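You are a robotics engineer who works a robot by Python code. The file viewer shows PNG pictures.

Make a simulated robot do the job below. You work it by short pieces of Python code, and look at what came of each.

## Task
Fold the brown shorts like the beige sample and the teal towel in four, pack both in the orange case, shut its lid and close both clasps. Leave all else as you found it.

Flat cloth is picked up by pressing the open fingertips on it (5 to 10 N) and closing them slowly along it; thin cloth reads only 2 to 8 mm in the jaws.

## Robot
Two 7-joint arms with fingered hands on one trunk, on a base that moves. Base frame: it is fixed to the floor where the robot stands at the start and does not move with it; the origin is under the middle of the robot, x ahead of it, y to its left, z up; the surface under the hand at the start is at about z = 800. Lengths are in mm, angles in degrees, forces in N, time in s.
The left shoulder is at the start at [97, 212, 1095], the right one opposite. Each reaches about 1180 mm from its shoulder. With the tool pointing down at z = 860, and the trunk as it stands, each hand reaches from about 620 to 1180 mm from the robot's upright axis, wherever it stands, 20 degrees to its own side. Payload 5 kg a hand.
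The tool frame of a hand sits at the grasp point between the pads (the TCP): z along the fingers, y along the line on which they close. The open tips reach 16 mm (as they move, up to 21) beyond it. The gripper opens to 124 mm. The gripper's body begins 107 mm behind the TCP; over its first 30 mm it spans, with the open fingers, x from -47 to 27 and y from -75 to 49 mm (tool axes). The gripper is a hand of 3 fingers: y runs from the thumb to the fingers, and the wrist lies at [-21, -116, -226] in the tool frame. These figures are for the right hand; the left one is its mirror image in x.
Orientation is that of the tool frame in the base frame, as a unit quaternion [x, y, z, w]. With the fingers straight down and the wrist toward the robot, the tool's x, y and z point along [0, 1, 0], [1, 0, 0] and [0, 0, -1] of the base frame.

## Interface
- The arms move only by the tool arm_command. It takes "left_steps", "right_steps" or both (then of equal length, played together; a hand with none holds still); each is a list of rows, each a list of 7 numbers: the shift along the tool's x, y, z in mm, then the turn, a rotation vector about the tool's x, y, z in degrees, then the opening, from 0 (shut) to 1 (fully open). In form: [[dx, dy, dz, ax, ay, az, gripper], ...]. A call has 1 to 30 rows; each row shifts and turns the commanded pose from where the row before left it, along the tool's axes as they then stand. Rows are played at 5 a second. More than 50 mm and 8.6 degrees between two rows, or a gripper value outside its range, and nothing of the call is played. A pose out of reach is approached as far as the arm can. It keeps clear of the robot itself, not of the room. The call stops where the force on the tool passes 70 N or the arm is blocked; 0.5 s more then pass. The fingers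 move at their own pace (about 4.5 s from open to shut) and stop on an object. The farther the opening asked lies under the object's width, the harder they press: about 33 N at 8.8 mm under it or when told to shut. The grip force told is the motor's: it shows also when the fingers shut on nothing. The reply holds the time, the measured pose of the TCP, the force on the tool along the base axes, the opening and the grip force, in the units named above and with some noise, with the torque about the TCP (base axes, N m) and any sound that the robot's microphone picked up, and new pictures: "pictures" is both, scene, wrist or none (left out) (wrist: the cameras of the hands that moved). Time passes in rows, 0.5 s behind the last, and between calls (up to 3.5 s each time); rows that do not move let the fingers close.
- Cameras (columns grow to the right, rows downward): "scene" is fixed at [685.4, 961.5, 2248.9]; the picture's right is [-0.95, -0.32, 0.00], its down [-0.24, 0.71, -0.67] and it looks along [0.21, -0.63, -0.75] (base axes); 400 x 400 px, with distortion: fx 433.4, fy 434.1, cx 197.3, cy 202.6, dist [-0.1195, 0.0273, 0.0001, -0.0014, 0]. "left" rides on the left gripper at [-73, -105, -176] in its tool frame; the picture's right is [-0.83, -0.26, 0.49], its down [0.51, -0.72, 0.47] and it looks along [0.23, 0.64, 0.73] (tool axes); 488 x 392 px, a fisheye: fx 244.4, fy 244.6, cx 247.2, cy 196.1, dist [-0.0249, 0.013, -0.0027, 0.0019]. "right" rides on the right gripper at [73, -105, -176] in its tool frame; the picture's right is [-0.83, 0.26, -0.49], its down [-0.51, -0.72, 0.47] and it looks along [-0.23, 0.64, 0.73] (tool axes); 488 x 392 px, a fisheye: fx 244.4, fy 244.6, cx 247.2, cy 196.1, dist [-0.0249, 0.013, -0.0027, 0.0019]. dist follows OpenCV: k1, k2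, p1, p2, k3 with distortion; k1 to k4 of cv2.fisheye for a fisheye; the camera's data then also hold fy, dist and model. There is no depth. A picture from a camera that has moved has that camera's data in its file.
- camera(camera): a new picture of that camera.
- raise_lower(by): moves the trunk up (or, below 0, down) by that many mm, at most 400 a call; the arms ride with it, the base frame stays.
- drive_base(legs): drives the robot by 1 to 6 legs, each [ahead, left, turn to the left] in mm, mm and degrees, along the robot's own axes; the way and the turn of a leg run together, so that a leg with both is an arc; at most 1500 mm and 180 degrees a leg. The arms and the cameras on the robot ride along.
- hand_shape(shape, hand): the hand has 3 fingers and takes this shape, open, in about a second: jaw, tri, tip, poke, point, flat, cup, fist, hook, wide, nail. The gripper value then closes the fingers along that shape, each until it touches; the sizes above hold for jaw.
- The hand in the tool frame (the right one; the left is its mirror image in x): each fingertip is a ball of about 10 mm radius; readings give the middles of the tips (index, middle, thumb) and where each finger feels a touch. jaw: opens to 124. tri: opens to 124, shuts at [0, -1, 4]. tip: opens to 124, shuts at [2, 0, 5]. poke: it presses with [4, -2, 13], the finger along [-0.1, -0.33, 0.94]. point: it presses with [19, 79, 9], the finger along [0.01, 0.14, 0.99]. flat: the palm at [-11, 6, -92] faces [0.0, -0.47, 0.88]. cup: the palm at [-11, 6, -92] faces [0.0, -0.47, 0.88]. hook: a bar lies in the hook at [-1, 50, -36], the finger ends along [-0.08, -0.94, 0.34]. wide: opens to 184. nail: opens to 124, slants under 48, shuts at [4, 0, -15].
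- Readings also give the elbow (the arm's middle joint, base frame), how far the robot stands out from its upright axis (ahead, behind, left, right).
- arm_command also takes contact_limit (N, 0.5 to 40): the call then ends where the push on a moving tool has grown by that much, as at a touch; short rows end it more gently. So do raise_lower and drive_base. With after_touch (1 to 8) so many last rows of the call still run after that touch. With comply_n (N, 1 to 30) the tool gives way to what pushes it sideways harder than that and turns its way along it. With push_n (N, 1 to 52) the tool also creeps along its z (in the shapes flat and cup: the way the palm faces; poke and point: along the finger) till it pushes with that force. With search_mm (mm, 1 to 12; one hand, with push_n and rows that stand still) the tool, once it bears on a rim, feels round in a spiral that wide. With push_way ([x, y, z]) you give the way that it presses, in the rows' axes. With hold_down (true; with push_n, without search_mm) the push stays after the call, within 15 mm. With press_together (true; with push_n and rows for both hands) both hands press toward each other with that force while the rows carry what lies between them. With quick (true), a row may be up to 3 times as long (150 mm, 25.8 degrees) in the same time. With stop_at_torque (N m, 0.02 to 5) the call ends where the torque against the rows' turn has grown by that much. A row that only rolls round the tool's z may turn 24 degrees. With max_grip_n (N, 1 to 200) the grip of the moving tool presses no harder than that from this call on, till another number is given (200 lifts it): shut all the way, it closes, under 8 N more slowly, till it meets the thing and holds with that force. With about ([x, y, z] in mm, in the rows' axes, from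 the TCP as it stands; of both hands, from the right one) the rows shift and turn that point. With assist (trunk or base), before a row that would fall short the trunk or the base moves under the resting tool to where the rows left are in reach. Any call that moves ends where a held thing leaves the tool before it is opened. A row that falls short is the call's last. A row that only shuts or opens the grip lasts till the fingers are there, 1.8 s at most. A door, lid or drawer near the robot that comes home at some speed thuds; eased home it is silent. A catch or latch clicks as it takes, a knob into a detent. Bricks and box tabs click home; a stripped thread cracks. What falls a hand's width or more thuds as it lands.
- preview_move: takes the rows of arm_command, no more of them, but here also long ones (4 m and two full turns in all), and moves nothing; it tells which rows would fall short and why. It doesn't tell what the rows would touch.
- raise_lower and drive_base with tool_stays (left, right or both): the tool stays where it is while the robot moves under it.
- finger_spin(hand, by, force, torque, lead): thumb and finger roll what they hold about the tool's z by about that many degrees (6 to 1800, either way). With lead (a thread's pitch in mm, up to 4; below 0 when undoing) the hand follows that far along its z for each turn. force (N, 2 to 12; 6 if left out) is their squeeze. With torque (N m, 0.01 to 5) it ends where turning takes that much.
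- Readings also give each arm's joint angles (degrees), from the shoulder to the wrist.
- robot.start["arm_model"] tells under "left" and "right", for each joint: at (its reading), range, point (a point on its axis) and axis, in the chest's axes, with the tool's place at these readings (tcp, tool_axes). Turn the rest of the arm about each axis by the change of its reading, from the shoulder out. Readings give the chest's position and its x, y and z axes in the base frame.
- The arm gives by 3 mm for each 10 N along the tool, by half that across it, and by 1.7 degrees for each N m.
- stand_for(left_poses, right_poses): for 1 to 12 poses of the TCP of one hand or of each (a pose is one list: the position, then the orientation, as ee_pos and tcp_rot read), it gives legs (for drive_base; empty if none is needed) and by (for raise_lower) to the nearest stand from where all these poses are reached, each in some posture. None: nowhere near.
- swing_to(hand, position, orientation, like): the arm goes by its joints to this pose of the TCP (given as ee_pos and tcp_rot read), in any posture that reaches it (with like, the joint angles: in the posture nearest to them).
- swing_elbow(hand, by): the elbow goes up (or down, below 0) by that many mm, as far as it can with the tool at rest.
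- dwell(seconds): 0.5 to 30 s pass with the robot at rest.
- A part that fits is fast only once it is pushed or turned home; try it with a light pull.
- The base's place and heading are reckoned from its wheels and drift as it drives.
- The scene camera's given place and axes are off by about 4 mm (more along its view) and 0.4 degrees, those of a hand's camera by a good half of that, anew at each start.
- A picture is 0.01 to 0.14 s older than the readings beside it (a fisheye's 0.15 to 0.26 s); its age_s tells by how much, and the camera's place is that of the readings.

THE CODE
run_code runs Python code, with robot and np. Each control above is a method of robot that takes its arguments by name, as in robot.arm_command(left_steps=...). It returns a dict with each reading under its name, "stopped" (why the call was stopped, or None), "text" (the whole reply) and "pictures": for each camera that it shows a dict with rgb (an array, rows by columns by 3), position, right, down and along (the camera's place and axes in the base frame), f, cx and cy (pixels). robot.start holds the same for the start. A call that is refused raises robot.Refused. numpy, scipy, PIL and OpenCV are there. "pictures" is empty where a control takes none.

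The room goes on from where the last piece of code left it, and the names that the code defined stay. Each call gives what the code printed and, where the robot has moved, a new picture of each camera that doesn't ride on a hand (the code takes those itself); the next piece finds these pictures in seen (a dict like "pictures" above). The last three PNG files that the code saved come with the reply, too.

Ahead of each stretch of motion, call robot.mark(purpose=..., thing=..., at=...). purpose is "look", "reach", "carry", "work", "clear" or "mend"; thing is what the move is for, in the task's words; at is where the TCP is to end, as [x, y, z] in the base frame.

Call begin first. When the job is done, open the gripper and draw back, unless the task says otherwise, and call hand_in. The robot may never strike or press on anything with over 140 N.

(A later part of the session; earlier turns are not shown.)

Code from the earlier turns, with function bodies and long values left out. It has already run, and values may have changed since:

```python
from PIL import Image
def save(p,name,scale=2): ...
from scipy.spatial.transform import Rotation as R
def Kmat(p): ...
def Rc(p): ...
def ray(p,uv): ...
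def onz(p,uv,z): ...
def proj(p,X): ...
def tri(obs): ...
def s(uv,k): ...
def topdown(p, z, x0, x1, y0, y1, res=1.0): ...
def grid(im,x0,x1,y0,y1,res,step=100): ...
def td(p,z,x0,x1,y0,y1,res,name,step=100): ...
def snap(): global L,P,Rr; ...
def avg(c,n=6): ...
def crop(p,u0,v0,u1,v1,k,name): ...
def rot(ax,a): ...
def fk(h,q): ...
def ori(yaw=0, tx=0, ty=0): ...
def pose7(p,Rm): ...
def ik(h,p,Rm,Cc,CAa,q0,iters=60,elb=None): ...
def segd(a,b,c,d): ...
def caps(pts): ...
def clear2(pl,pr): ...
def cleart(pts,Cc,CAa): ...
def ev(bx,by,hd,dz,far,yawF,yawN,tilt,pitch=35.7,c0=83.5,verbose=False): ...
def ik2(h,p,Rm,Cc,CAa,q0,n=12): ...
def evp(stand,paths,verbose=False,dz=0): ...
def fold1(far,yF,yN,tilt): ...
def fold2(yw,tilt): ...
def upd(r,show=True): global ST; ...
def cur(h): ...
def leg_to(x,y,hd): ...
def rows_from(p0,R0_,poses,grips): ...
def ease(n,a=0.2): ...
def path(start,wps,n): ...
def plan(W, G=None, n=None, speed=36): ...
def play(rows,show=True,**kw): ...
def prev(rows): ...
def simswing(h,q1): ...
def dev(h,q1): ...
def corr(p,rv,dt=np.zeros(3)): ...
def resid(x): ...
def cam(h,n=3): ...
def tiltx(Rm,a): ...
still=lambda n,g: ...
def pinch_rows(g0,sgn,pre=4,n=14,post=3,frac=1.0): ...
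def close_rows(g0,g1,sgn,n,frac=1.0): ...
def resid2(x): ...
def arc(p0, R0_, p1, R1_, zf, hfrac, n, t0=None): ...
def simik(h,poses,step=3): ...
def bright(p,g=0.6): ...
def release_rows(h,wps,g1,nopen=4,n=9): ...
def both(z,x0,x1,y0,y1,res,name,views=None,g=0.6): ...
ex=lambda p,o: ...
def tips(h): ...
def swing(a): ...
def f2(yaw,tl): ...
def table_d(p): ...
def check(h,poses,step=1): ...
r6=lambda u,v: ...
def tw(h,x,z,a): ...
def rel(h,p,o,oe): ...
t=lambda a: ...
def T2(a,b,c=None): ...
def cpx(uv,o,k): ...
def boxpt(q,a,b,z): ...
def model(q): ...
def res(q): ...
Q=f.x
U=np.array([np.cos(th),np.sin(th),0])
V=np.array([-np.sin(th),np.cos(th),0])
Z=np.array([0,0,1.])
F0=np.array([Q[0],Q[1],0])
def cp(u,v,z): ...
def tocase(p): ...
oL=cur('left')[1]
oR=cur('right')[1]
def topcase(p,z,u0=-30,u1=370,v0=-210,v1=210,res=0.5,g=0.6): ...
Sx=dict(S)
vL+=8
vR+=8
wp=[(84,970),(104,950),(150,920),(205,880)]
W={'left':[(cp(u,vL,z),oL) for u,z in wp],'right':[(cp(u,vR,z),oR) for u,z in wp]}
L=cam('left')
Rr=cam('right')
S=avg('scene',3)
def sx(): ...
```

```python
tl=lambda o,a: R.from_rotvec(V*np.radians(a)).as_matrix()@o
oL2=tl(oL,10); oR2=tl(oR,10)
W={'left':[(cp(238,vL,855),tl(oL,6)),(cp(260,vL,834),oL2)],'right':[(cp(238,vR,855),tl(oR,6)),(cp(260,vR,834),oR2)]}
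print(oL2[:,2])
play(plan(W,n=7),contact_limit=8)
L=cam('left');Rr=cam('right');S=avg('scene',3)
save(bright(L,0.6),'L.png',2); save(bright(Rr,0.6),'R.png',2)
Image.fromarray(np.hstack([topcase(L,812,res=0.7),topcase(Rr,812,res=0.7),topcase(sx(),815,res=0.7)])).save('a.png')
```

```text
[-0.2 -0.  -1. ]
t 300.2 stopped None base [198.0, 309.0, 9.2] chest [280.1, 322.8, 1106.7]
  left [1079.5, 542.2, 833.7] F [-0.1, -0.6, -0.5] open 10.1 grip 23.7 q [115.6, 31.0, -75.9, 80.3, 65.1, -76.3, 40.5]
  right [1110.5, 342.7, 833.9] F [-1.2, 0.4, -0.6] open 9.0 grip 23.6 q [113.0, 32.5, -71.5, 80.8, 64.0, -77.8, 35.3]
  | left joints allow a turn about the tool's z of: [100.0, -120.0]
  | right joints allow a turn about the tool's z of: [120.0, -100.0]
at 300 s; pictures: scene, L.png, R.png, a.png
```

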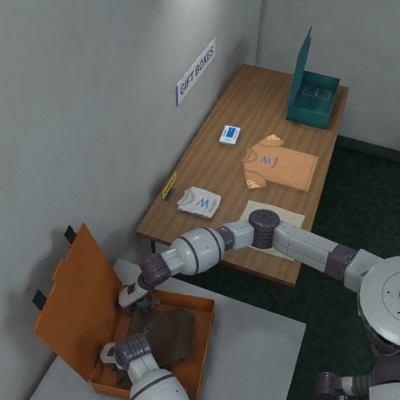

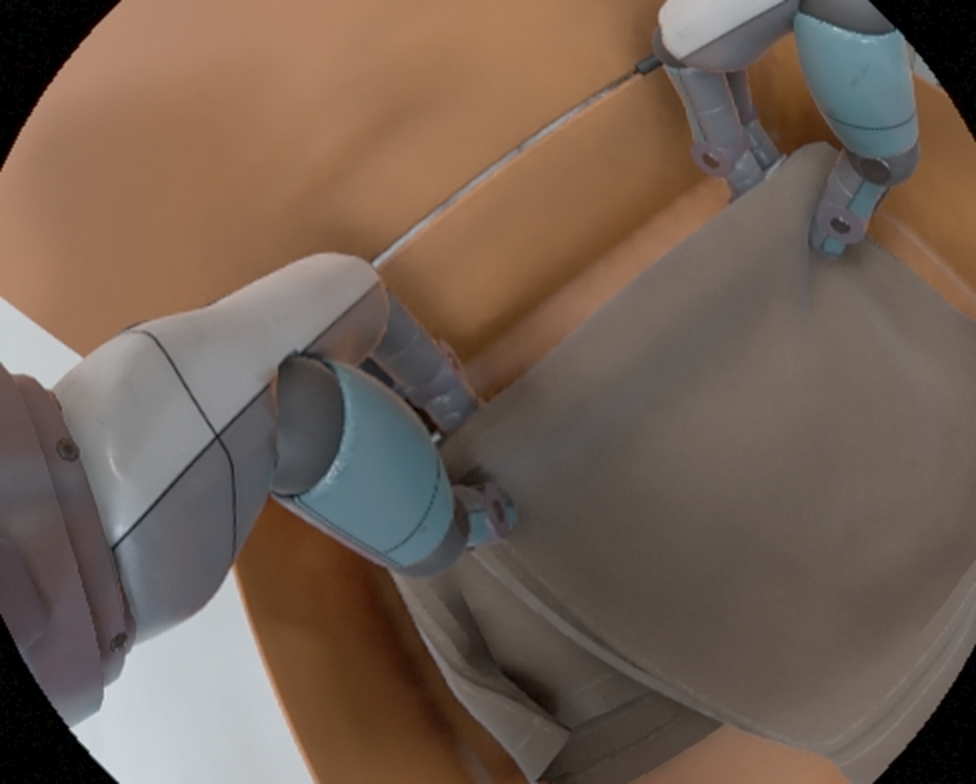

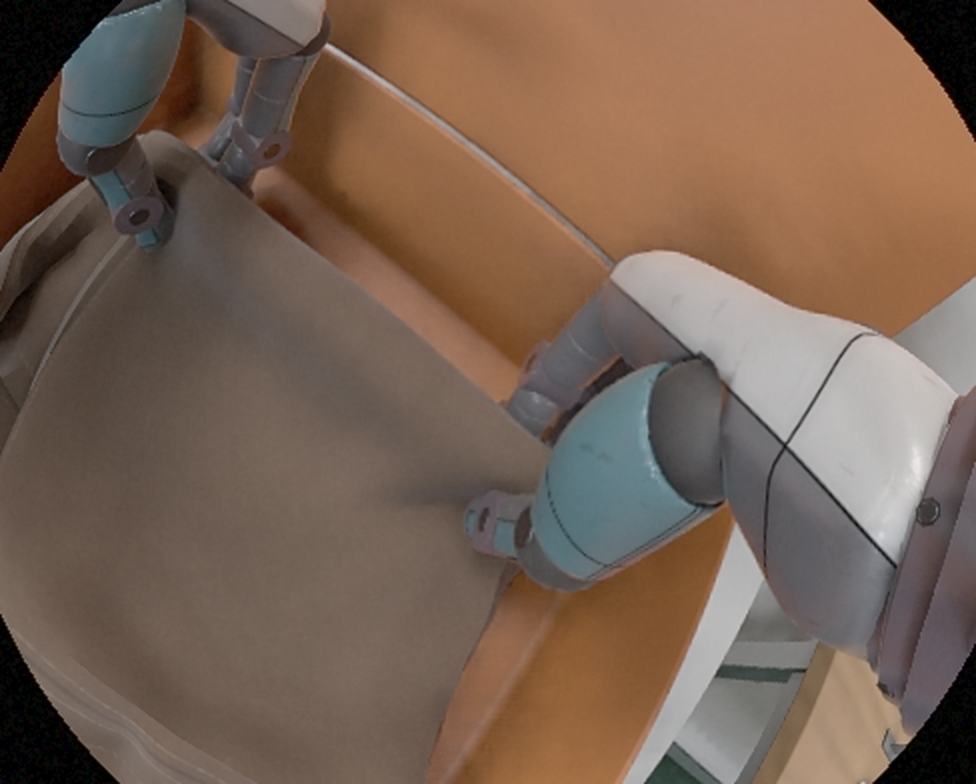

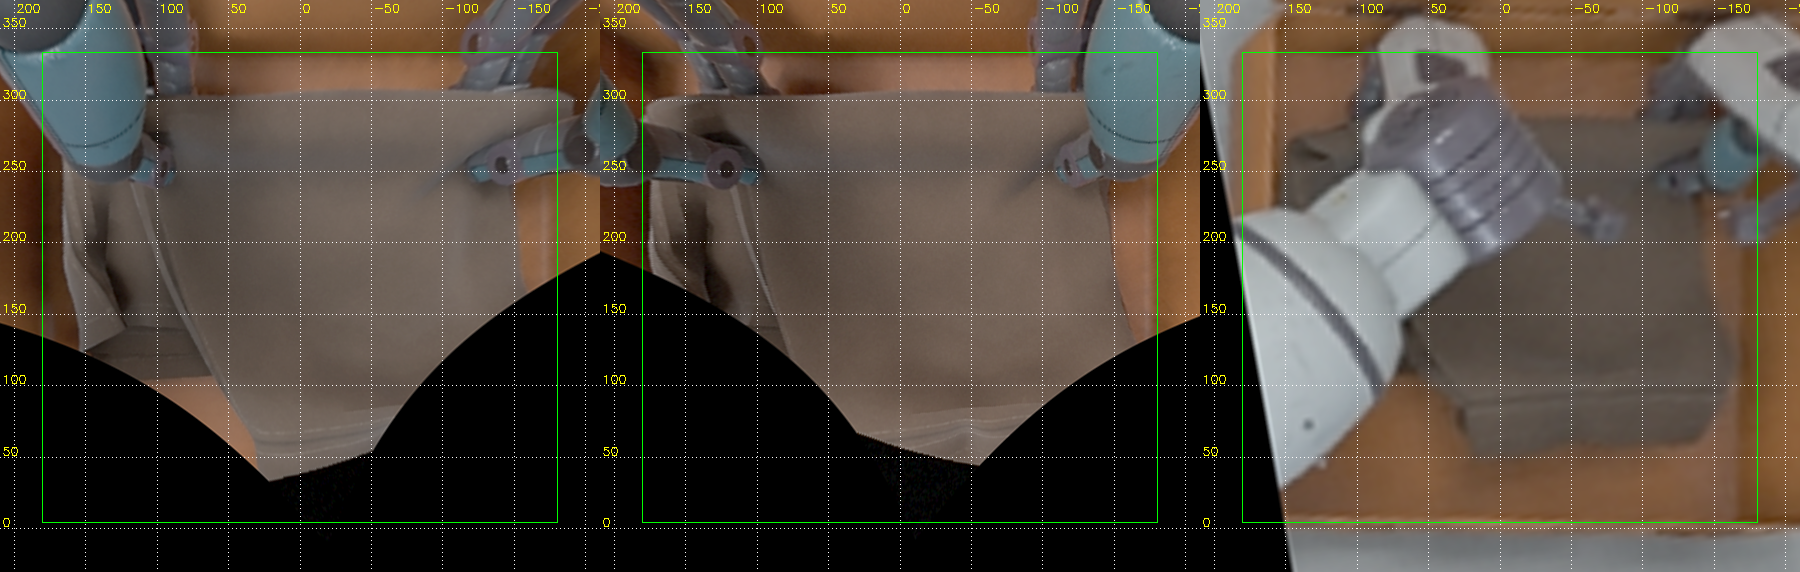

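```python
def onplane(p,uv,P0,n):
    v=ray(p,uv)[0]; o=np.array(p['position'],float); return o+v*((P0-o)@n)/(v@n)
pr,orr=cur('right')
for nm,uv in [('disc',(712,160)),('disc outer',(692,160)),('knuckle',(660,45)),('tip',(738,198)),('prox outer',(668,85))]:
    X=onplane(L,s(uv,2),pr+orr[:,0]*18,orr[:,0]); print(nm,(orr.T@(X-pr)).round(),tocase(X))
print(tocase(np.array(tips('left'))),tocase(np.array(tips('right'))))
Image.fromarray(bright(L,0.55)['rgb'][250:392,170:400]).resize((1380,852),Image.BICUBIC).save('a.png')
```

```text
disc [ 18.  40. -37.] [301.9 -87.2 862.4]
disc outer [ 18.  53. -33.] [313.8 -84.7 855.9]
knuckle [ 18.  47. -98.] [320.8 -84.9 920.6]
tip [ 18.  30. -17.] [287.8 -89.4 844.6]
prox outer [ 18.  52. -77.] [320.9 -84.4 899.3]
[[271.9  79.1 827.3]
 [274.7 102.5 826.6]
 [250.2  89.5 834. ]] [[ 270.1 -102.2  828. ]
 [ 272.8 -126.1  827. ]
 [ 247.2 -113.6  834.8]]
at 300 s; pictures: a.png
```

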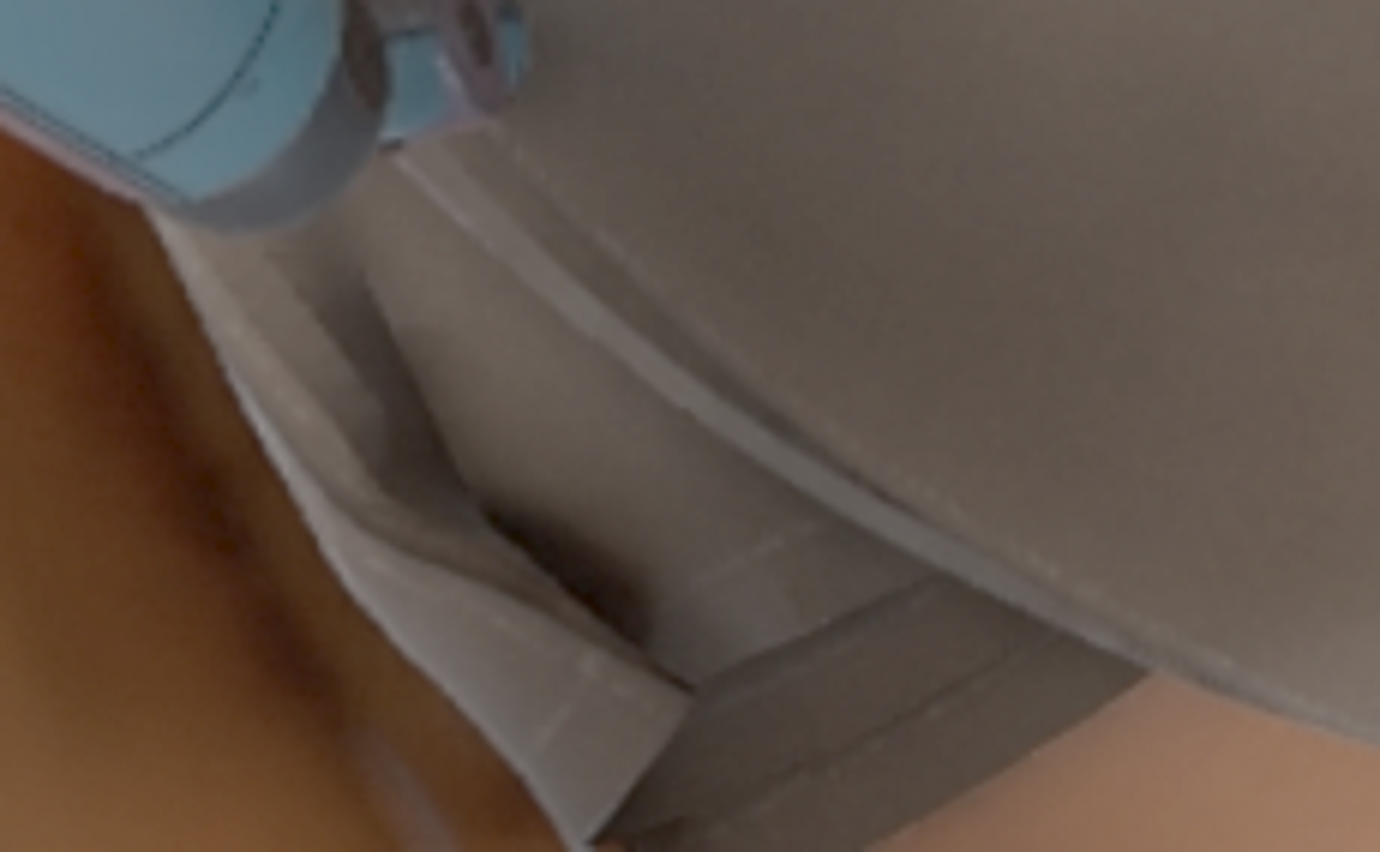

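```python
rowsA={};rowsB={}
for h,v,o in (('left',vL,oL),('right',vR,oR)):
    psA=path(cur(h),[(cp(257,v-12,834),tl(o,8))],3)[0]; rowsA[h+'_steps']=rows_from(*cur(h),psA,[0]*3)
play(rowsA,show=False)
vL-=12;vR-=12
robot.mark(purpose='clear',thing='brown shorts',at=[float(x) for x in cp(215,vL,985)])
for h,v,o in (('left',vL,oL),('right',vR,oR)):
    ps=[(cp(257+i*1.3,v,834+i*0.7),tl(o,8-2.5*i)) for i in range(1,7)]
    ps+=path(ps[-1],[(cp(277,v,850),tl(o,-22)),(cp(278,v,885),tl(o,-22)),(cp(255,v,940),tl(o,-12)),(cp(205,v,990),tl(o,0))],14)[0]
    rowsB[h+'_steps']=rows_from(*cur(h),ps,[0.1,0.16,0.22,0.27,0.3,0.3]+[0.3]*14)
    check(h,ps,4)
print(prev(rowsB)['text'][:60])
play(rowsB,max_grip_n=200)
L=cam('left');Rr=cam('right');S=avg('scene',3)
save(bright(L,0.6),'L.png',2); save(bright(Rr,0.6),'R.png',2)
Image.fromarray(np.hstack([topcase(L,815,res=0.7),topcase(Rr,815,res=0.7),topcase(sx(),815,res=0.7)])).save('a.png')
```

```text
left (ik err, forearm axis to table, camera to table) [(0, 218, 213), (0, 209, 195), (0, 204, 194), (0, 260, 304), (0, 291, 370), (0, 291, 370)]
right (ik err, forearm axis to table, camera to table) [(0, 205, 212), (0, 195, 194), (0, 189, 193), (0, 244, 302), (0, 275, 369), (0, 275, 369)]
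20 rows; every row is in reach
left fingertips at the last pose, as now bent (base frame): [[1040.0, 514.0, 985.0], [1040.0, 537.0, 984.0], [1016.0, 520.0, 987.0]]
right fingertips at the last pose, as now bent (base frame): [[1068.0, 333.0, 986.0], [1075.0, 310.0, 986.0], [1047.0, 319.0, 989.0]]
every row is in reach
left fingertips at the last pose, as n
t 306.0 stopped None base [198.0, 309.0, 9.2] chest [279.7, 323.0, 1105.8]
  left [1026.1, 520.8, 989.9] F [0.7, -0.4, -0.1] open 37.8 grip 0.1 q [124.0, 36.1, -72.4, 96.4, 63.9, -83.0, 48.9]
  right [1059.1, 321.2, 990.6] F [0.0, 0.3, 0.3] open 36.4 grip 0.2 q [120.7, 39.8, -67.5, 96.8, 64.3, -84.0, 41.9]
  | left joints allow a turn about the tool's z of: [140.0, -150.0]
  | right joints allow a turn about the tool's z of: [160.0, -140.0]
at 306 s; pictures: scene, L.png, R.png, a.png
```

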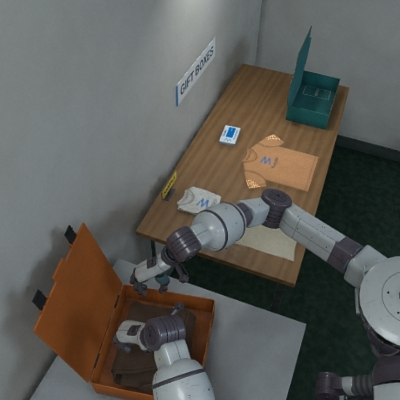

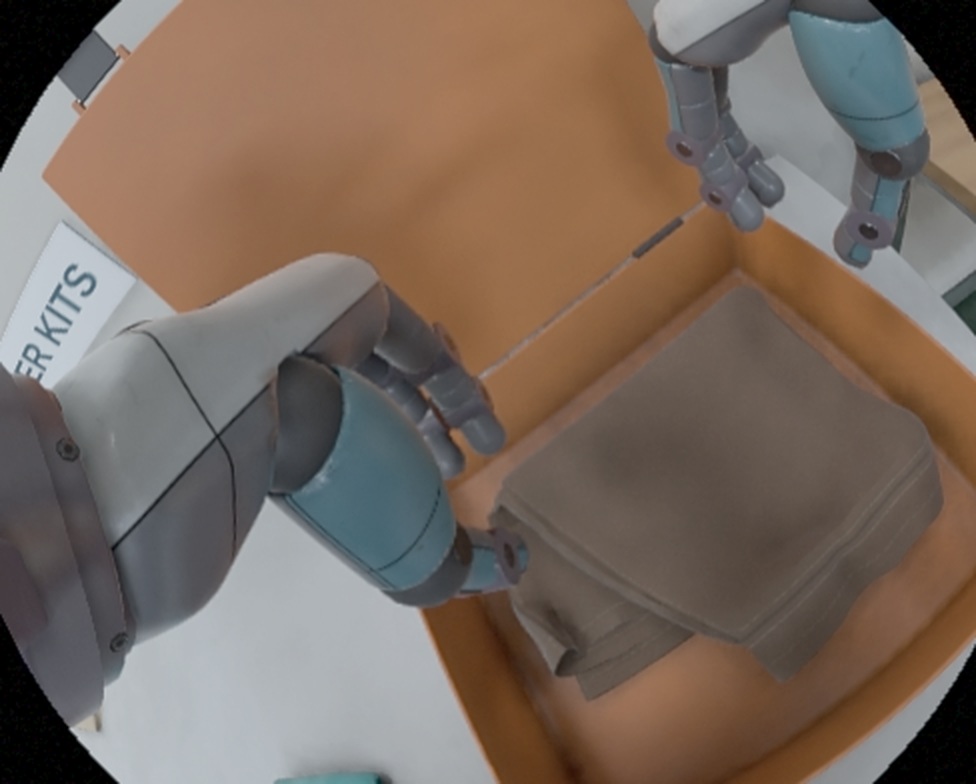

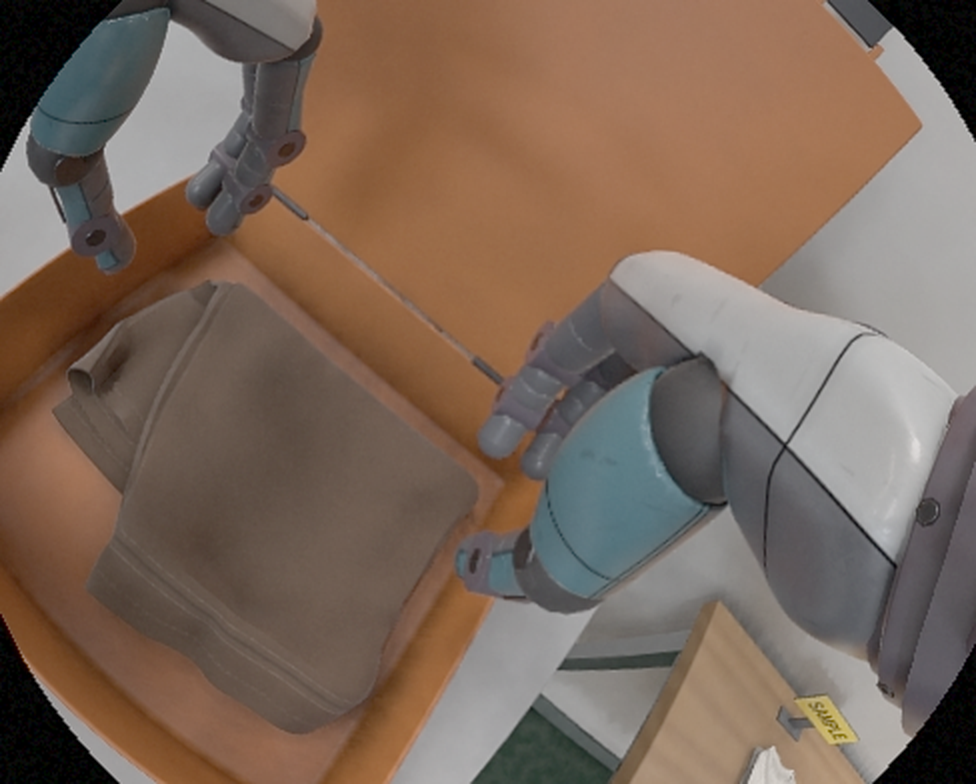

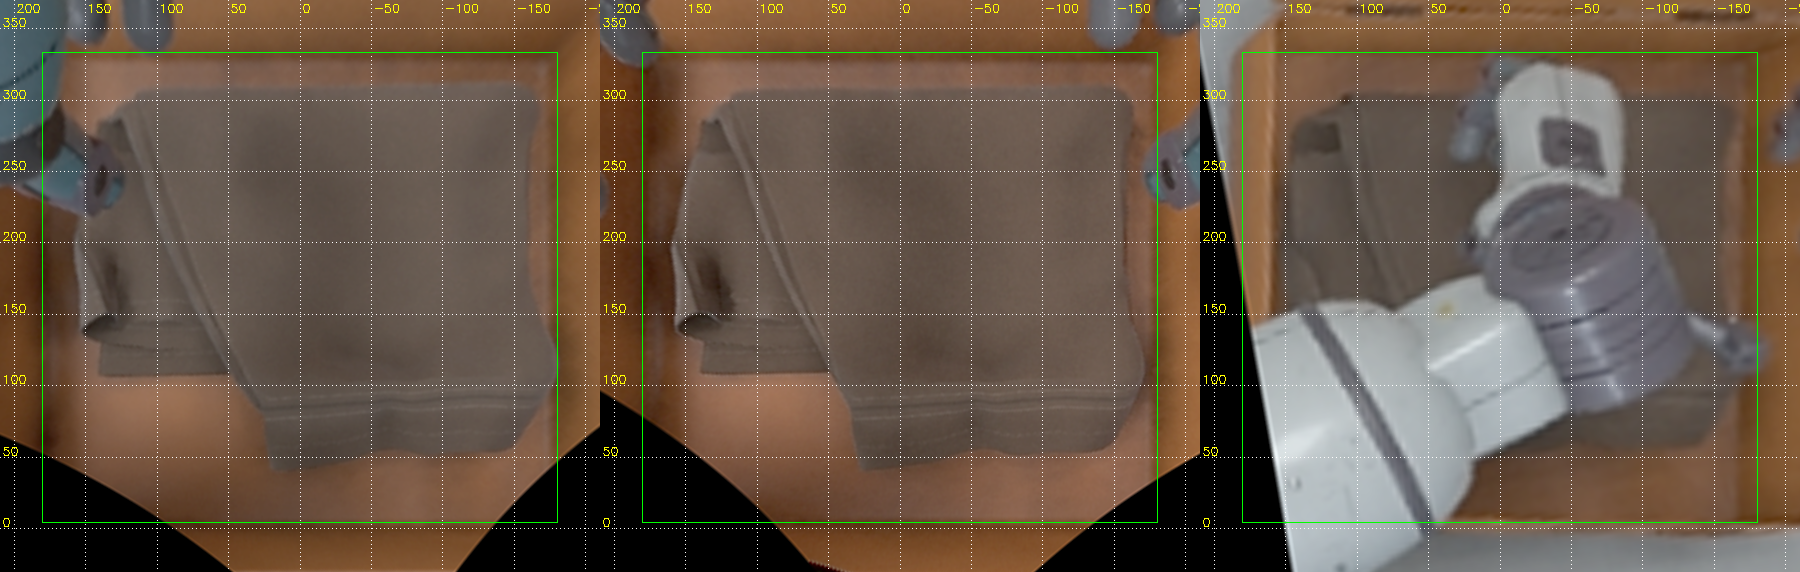

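```python
oT=tiltx(ori(3),2)
oRw=ori(25,0,-10)
W={'left':[(np.array([965,660,1005.]),ori(2)),(np.array([895,850,965.]),oT)],'right':[(cp(200,-190,1035),ori(22,0,-5)),(cp(195,-235,1090),oRw)]}
rows=plan(W,{'left':0.6,'right':0.45})
print(prev(rows)['text'][:40]); check('left',W['left']+[(np.array([885,860,817.]),oT)]); simik('left',W['left']+[(np.array([885,860,817.]),oT)],1)
robot.mark(purpose='reach',thing='teal towel',at=[885,860,817])
play(rows)
L=cam('left');Rr=cam('right')
save(bright(L,0.8),'L.png',2); save(bright(Rr,0.8),'R.png',2)
both(810,700,980,720,1000,0.35,'a.png',views=(L,),g=0.8)
```

```text
11 rows; every row is in reach
left fingertips at the last pose, as now bent (base frame): [[924.0, 844.0, 958.0], [922.0, 868.0, 958.0], [865.0, 849.0, 962.0]]
right fingertips at the last pose, as now bent (base frame): [[1089.0, 233.0, 1089.0], [1099.0, 210.0, 1091.0], [1041.0, 199.0, 1081.0]]
every row is in reach
left fingertips at
left (ik err, forearm axis to table, camera to table) [(0, 295, 381), (0, 319, 345), (0, 245, 197), (0, 245, 197)]
left 0 [ 965.  660. 1005.] [122.9  52.3 -69.3 104.8  67.4 -81.3  43.2] 0 elb [ 519.6  939.1 1090.6] wr [ 848.5  677.2 1230.6]
left 1 [895. 850. 965.] [117.5  70.5 -67.5 103.2  75.4 -73.3  26.3] 0 elb [ 379.5  999.4 1080.1] wr [ 786.1  865.6 1194.5]
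left 2 [885. 860. 817.] [106.4  73.3 -72.6 104.8  68.3 -58.8  28.9] 0 elb [ 351.7 1003.5 1047.8] wr [ 775.9  875.4 1046.5]
t 308.6 stopped None base [198.0, 309.0, 9.2] chest [280.2, 322.9, 1105.4]
  left [895.6, 851.0, 964.3] F [0.1, 0.2, -0.2] open 72.4 grip 0.0 q [118.0, 70.5, -68.1, 103.0, 75.7, -73.1, 25.9]
  right [1066.3, 212.3, 1090.3] F [0.1, 0.1, -0.4] open 54.4 grip 0.0 q [123.9, 51.7, -62.3, 102.0, 66.5, -78.3, 30.1]
  | left joints allow a turn about the tool's z of: [180.0, -160.0]
  | right joints allow a turn about the tool's z of: [160.0, -180.0]
at 309 s; pictures: scene, L.png, R.png, a.png
```

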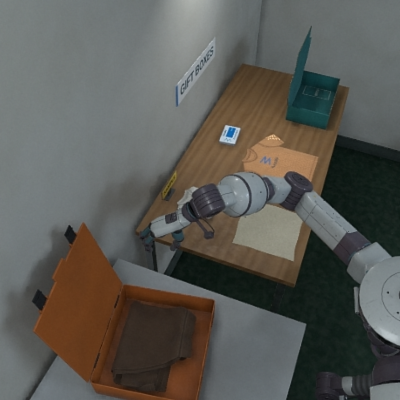

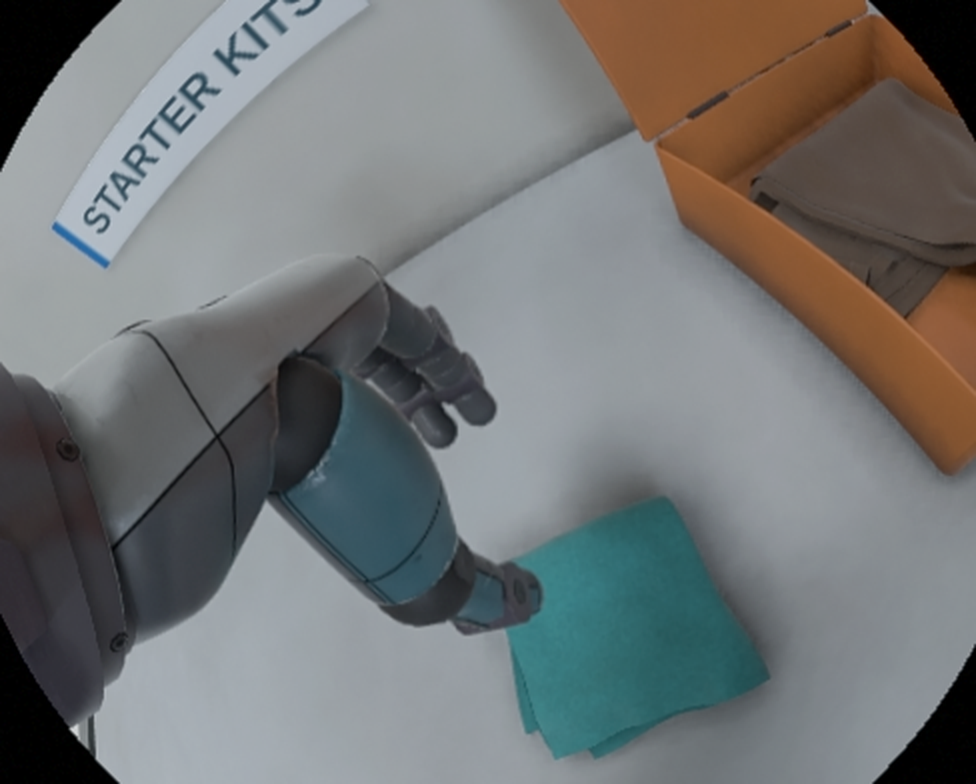

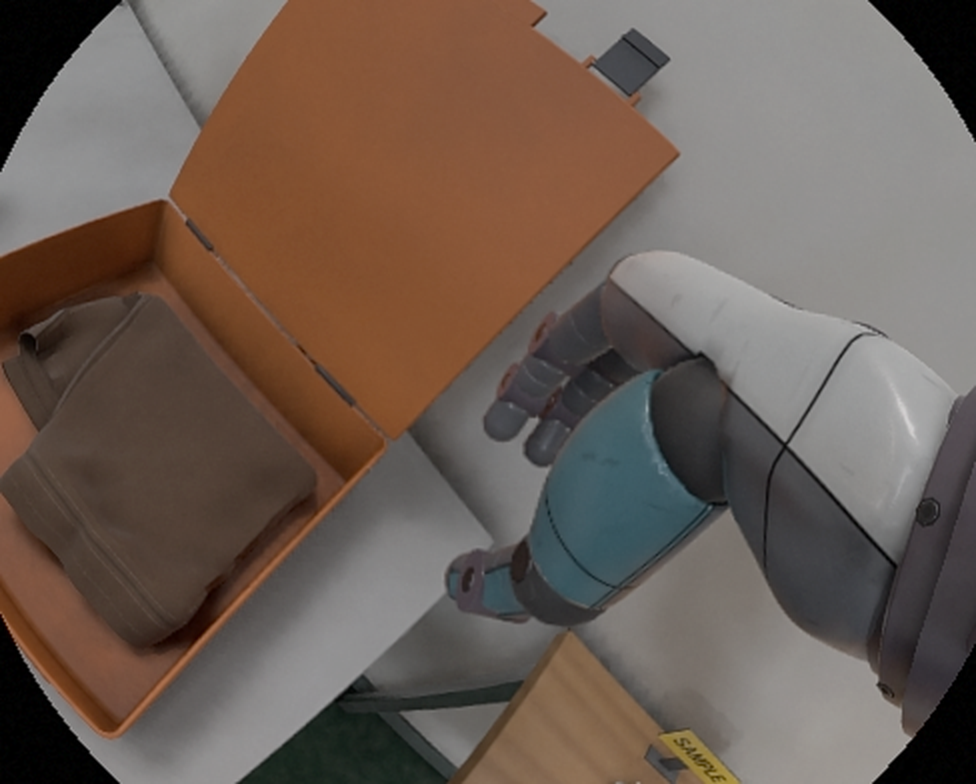

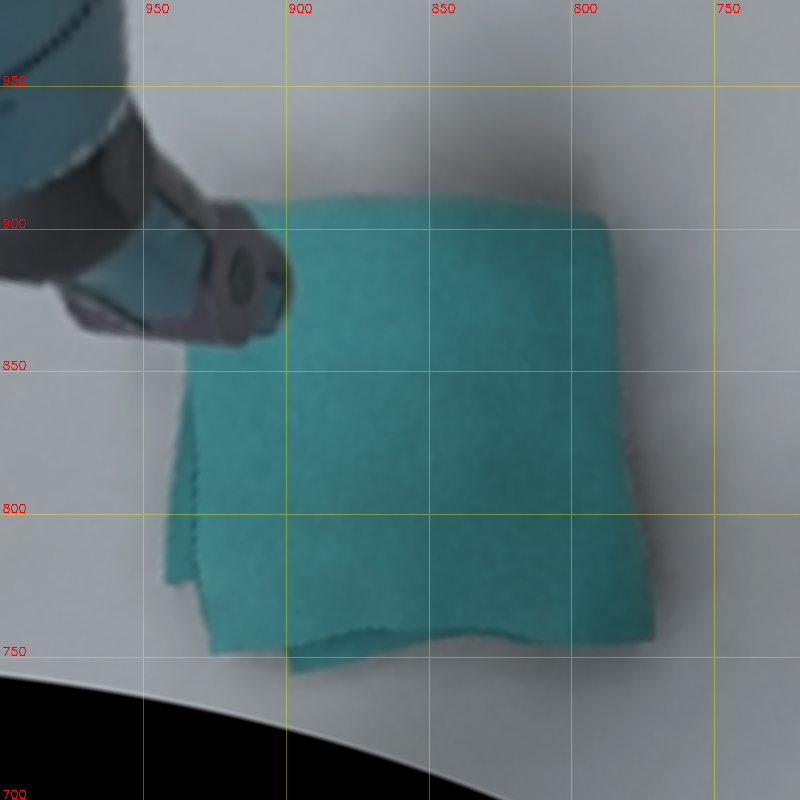

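```python
oT=tiltx(ori(0),2)
play(plan({'left':[(np.array([886,857,870.]),oT),(np.array([885,857,824.]),oT)]},{'left':0.5},n=8),show=False)
r=play({'left_steps':still(5,0.5)},push_n=7,max_grip_n=200)
print(tips('left'))
L=cam('left'); save(L,'L0.png',2)
robot.mark(purpose='work',thing='teal towel',at=[862,857,816])
r=play({'left_steps':close_rows(0.5,0.14,-1,12)},push_n=7)
print(tips('left'))
L=cam('left'); save(L,'L.png',2)
```

```text
t 312.0 stopped None base [198.0, 309.0, 9.2] chest [279.6, 322.5, 1105.5]
  left [885.1, 855.7, 822.3] F [1.1, -0.4, 5.7] open 61.9 grip 0.0 q [106.7, 73.0, -72.2, 104.4, 70.5, -59.0, 25.3]
  right [1065.6, 211.4, 1090.0] F [-0.4, 0.3, 0.2] open 54.4 grip 0.1 q [123.9, 51.8, -62.3, 102.0, 66.5, -78.3, 30.1]
  | left_mean force: [0.97, -0.21, 4.01]
  | right_mean force: [0.02, 0.11, -0.01]
  | left joints allow a turn about the tool's z of: [180.0, -150.0]
[[924.2 847.  816.1]
 [925.5 871.3 815.1]
 [842.7 855.6 820.5]]
t 314.9 stopped None base [198.0, 309.0, 9.2] chest [279.7, 322.6, 1105.8]
  left [863.2, 855.3, 821.7] F [3.1, -0.2, 7.9] open 20.2 grip 17.8 q [105.5, 75.8, -71.7, 107.7, 70.2, -57.9, 26.3]
  right [1065.6, 211.2, 1090.1] F [0.2, 0.2, 0.1] open 54.4 grip 0.0 q [123.9, 51.8, -62.3, 102.0, 66.6, -78.3, 30.1]
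  | left joints allow a turn about the tool's z of: [190.0, -150.0]
[[882.9 848.  816.8]
 [881.9 871.2 818.5]
 [853.3 854.1 822.4]]
at 315 s; pictures: scene, L0.png, L.png
```

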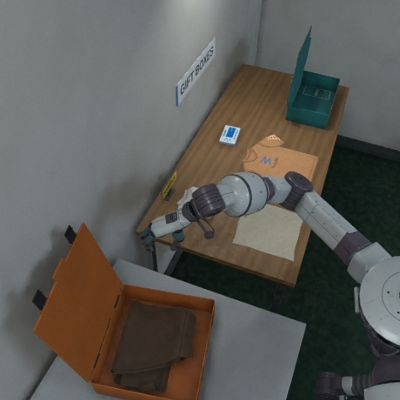

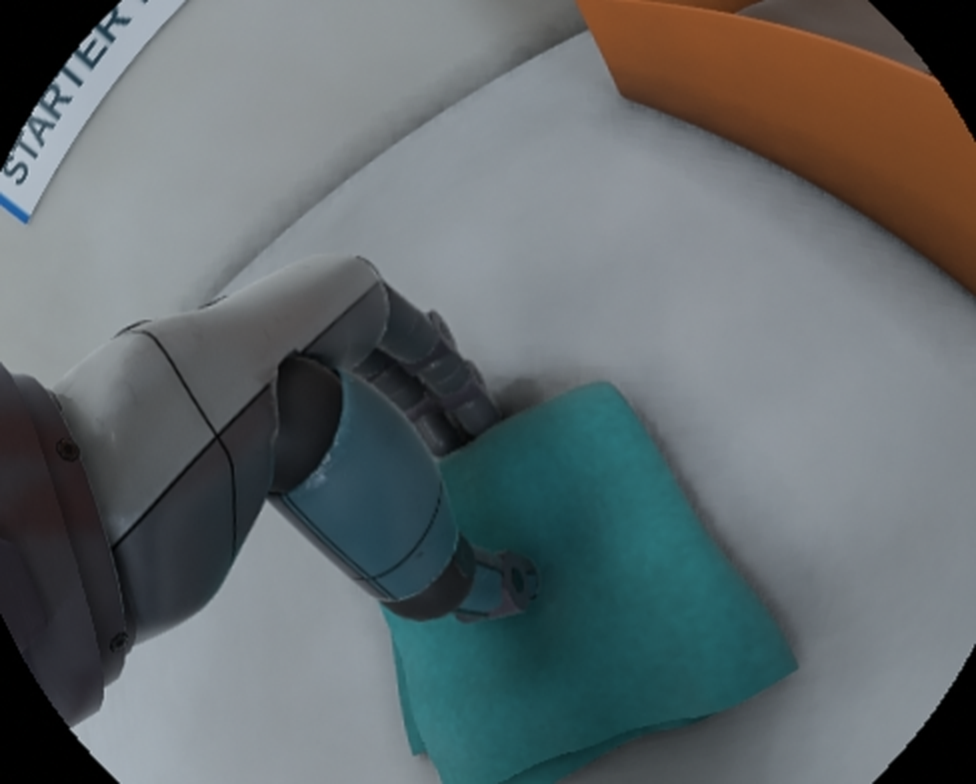

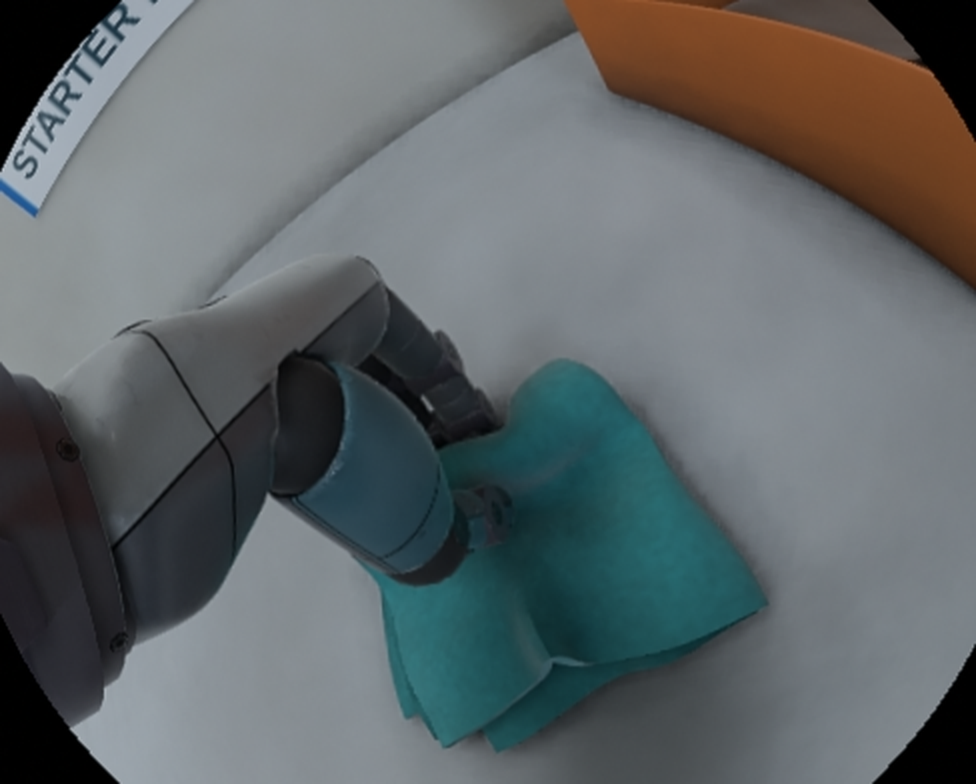

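```python
r=play({'left_steps':still(3,0.0)},max_grip_n=21)
robot.mark(purpose='carry',thing='teal towel',at=[float(x) for x in cp(230,0,850)])
p,o=cur('left')
W={'left':[(p+[-3,0,25],o),(p+[-30,0,90],o),(p+[-45,-5,170],o),(p+[-35,-40,235],ori(2))]}
play(plan(W,n=16))
L=cam('left');Rr=cam('right'); save(L,'L.png',2); save(Rr,'R.png',2)
```

```text
t 315.9 stopped None base [198.0, 309.0, 9.2] chest [279.6, 322.6, 1105.8]
  left [862.8, 855.7, 822.6] F [3.0, 0.3, 9.3] open 16.6 grip 20.3 q [105.6, 75.9, -71.7, 107.7, 70.3, -58.0, 26.3]
  right [1065.5, 211.2, 1090.1] F [0.2, 0.5, 0.1] open 54.4 grip 0.0 q [123.9, 51.8, -62.3, 102.0, 66.5, -78.3, 30.1]
  | left_mean force: [2.99, 0.16, 9.0]
  | right_mean force: [0.09, 0.18, 0.07]
  | left joints allow a turn about the tool's z of: [190.0, -150.0]
t 319.6 stopped None base [198.0, 309.0, 9.3] chest [280.5, 323.1, 1104.4]
  left [827.3, 816.4, 1052.8] F [0.1, 0.2, -0.8] open 15.8 grip 21.4 q [121.2, 74.4, -60.5, 112.5, 80.3, -81.8, 29.3]
  right [1066.2, 211.9, 1089.7] F [0.0, 0.2, 0.1] open 54.4 grip 0.2 q [124.0, 51.8, -62.3, 102.0, 66.6, -78.4, 30.0]
  | left joints allow a turn about the tool's z of: [180.0, -120.0]
at 320 s; pictures: scene, L.png, R.png
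```

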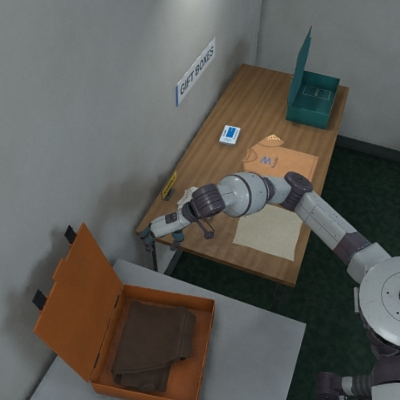

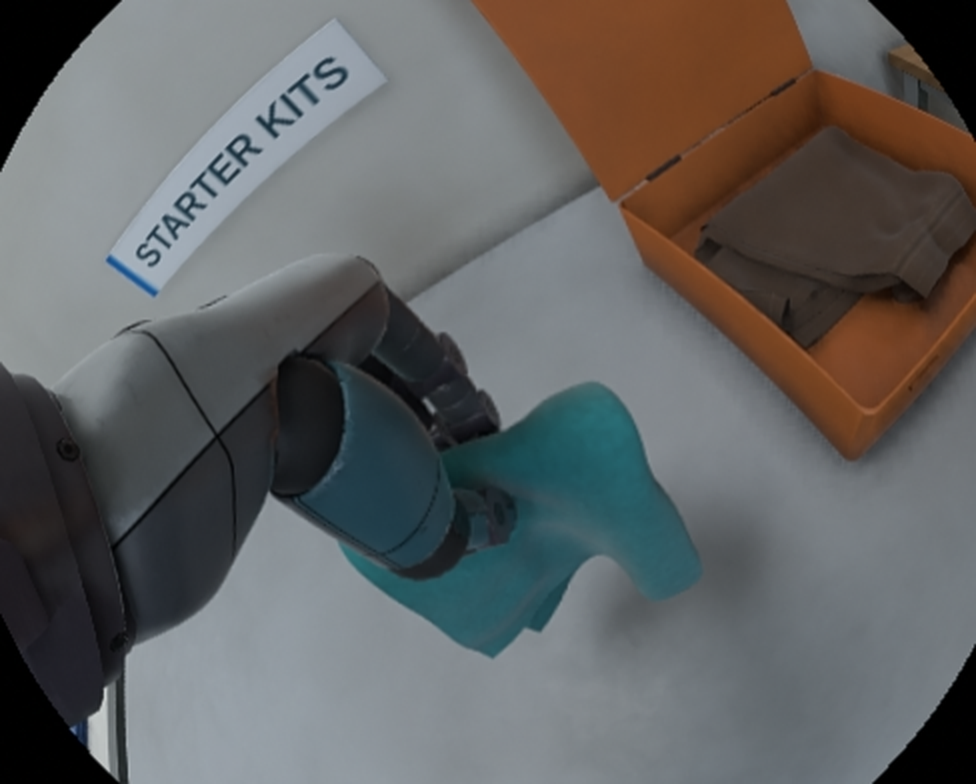

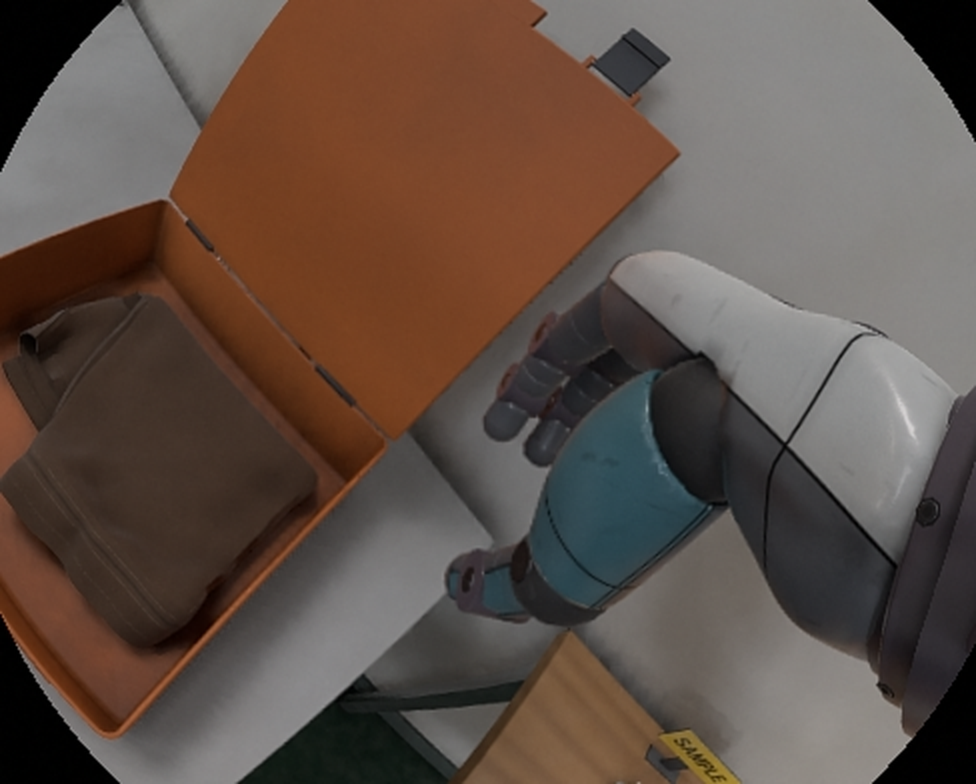

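```python
L=cam('left',6); Rr=cam('right',6); S=avg('scene',6)
Image.fromarray(bright(L,0.5)['rgb'][50:200,330:488]).resize((158*7,150*7),Image.BICUBIC).save('a.png')
Image.fromarray(bright(Rr,0.5)['rgb'][130:350,0:180]).resize((180*5,220*5),Image.BICUBIC).save('b.png')
Image.fromarray(bright(S,0.5)['rgb'][280:400,90:220]).resize((130*8,120*8),Image.BICUBIC).save('c.png')
print(tocase(onz(L,s((905,300),2),806)),tocase(onz(L,s((925,295),2),830)))
```

```text
[[ 74.7  12.6 806. ]] [[ 54.9   9.2 830. ]]
at 320 s; pictures: a.png, b.png, c.png
```

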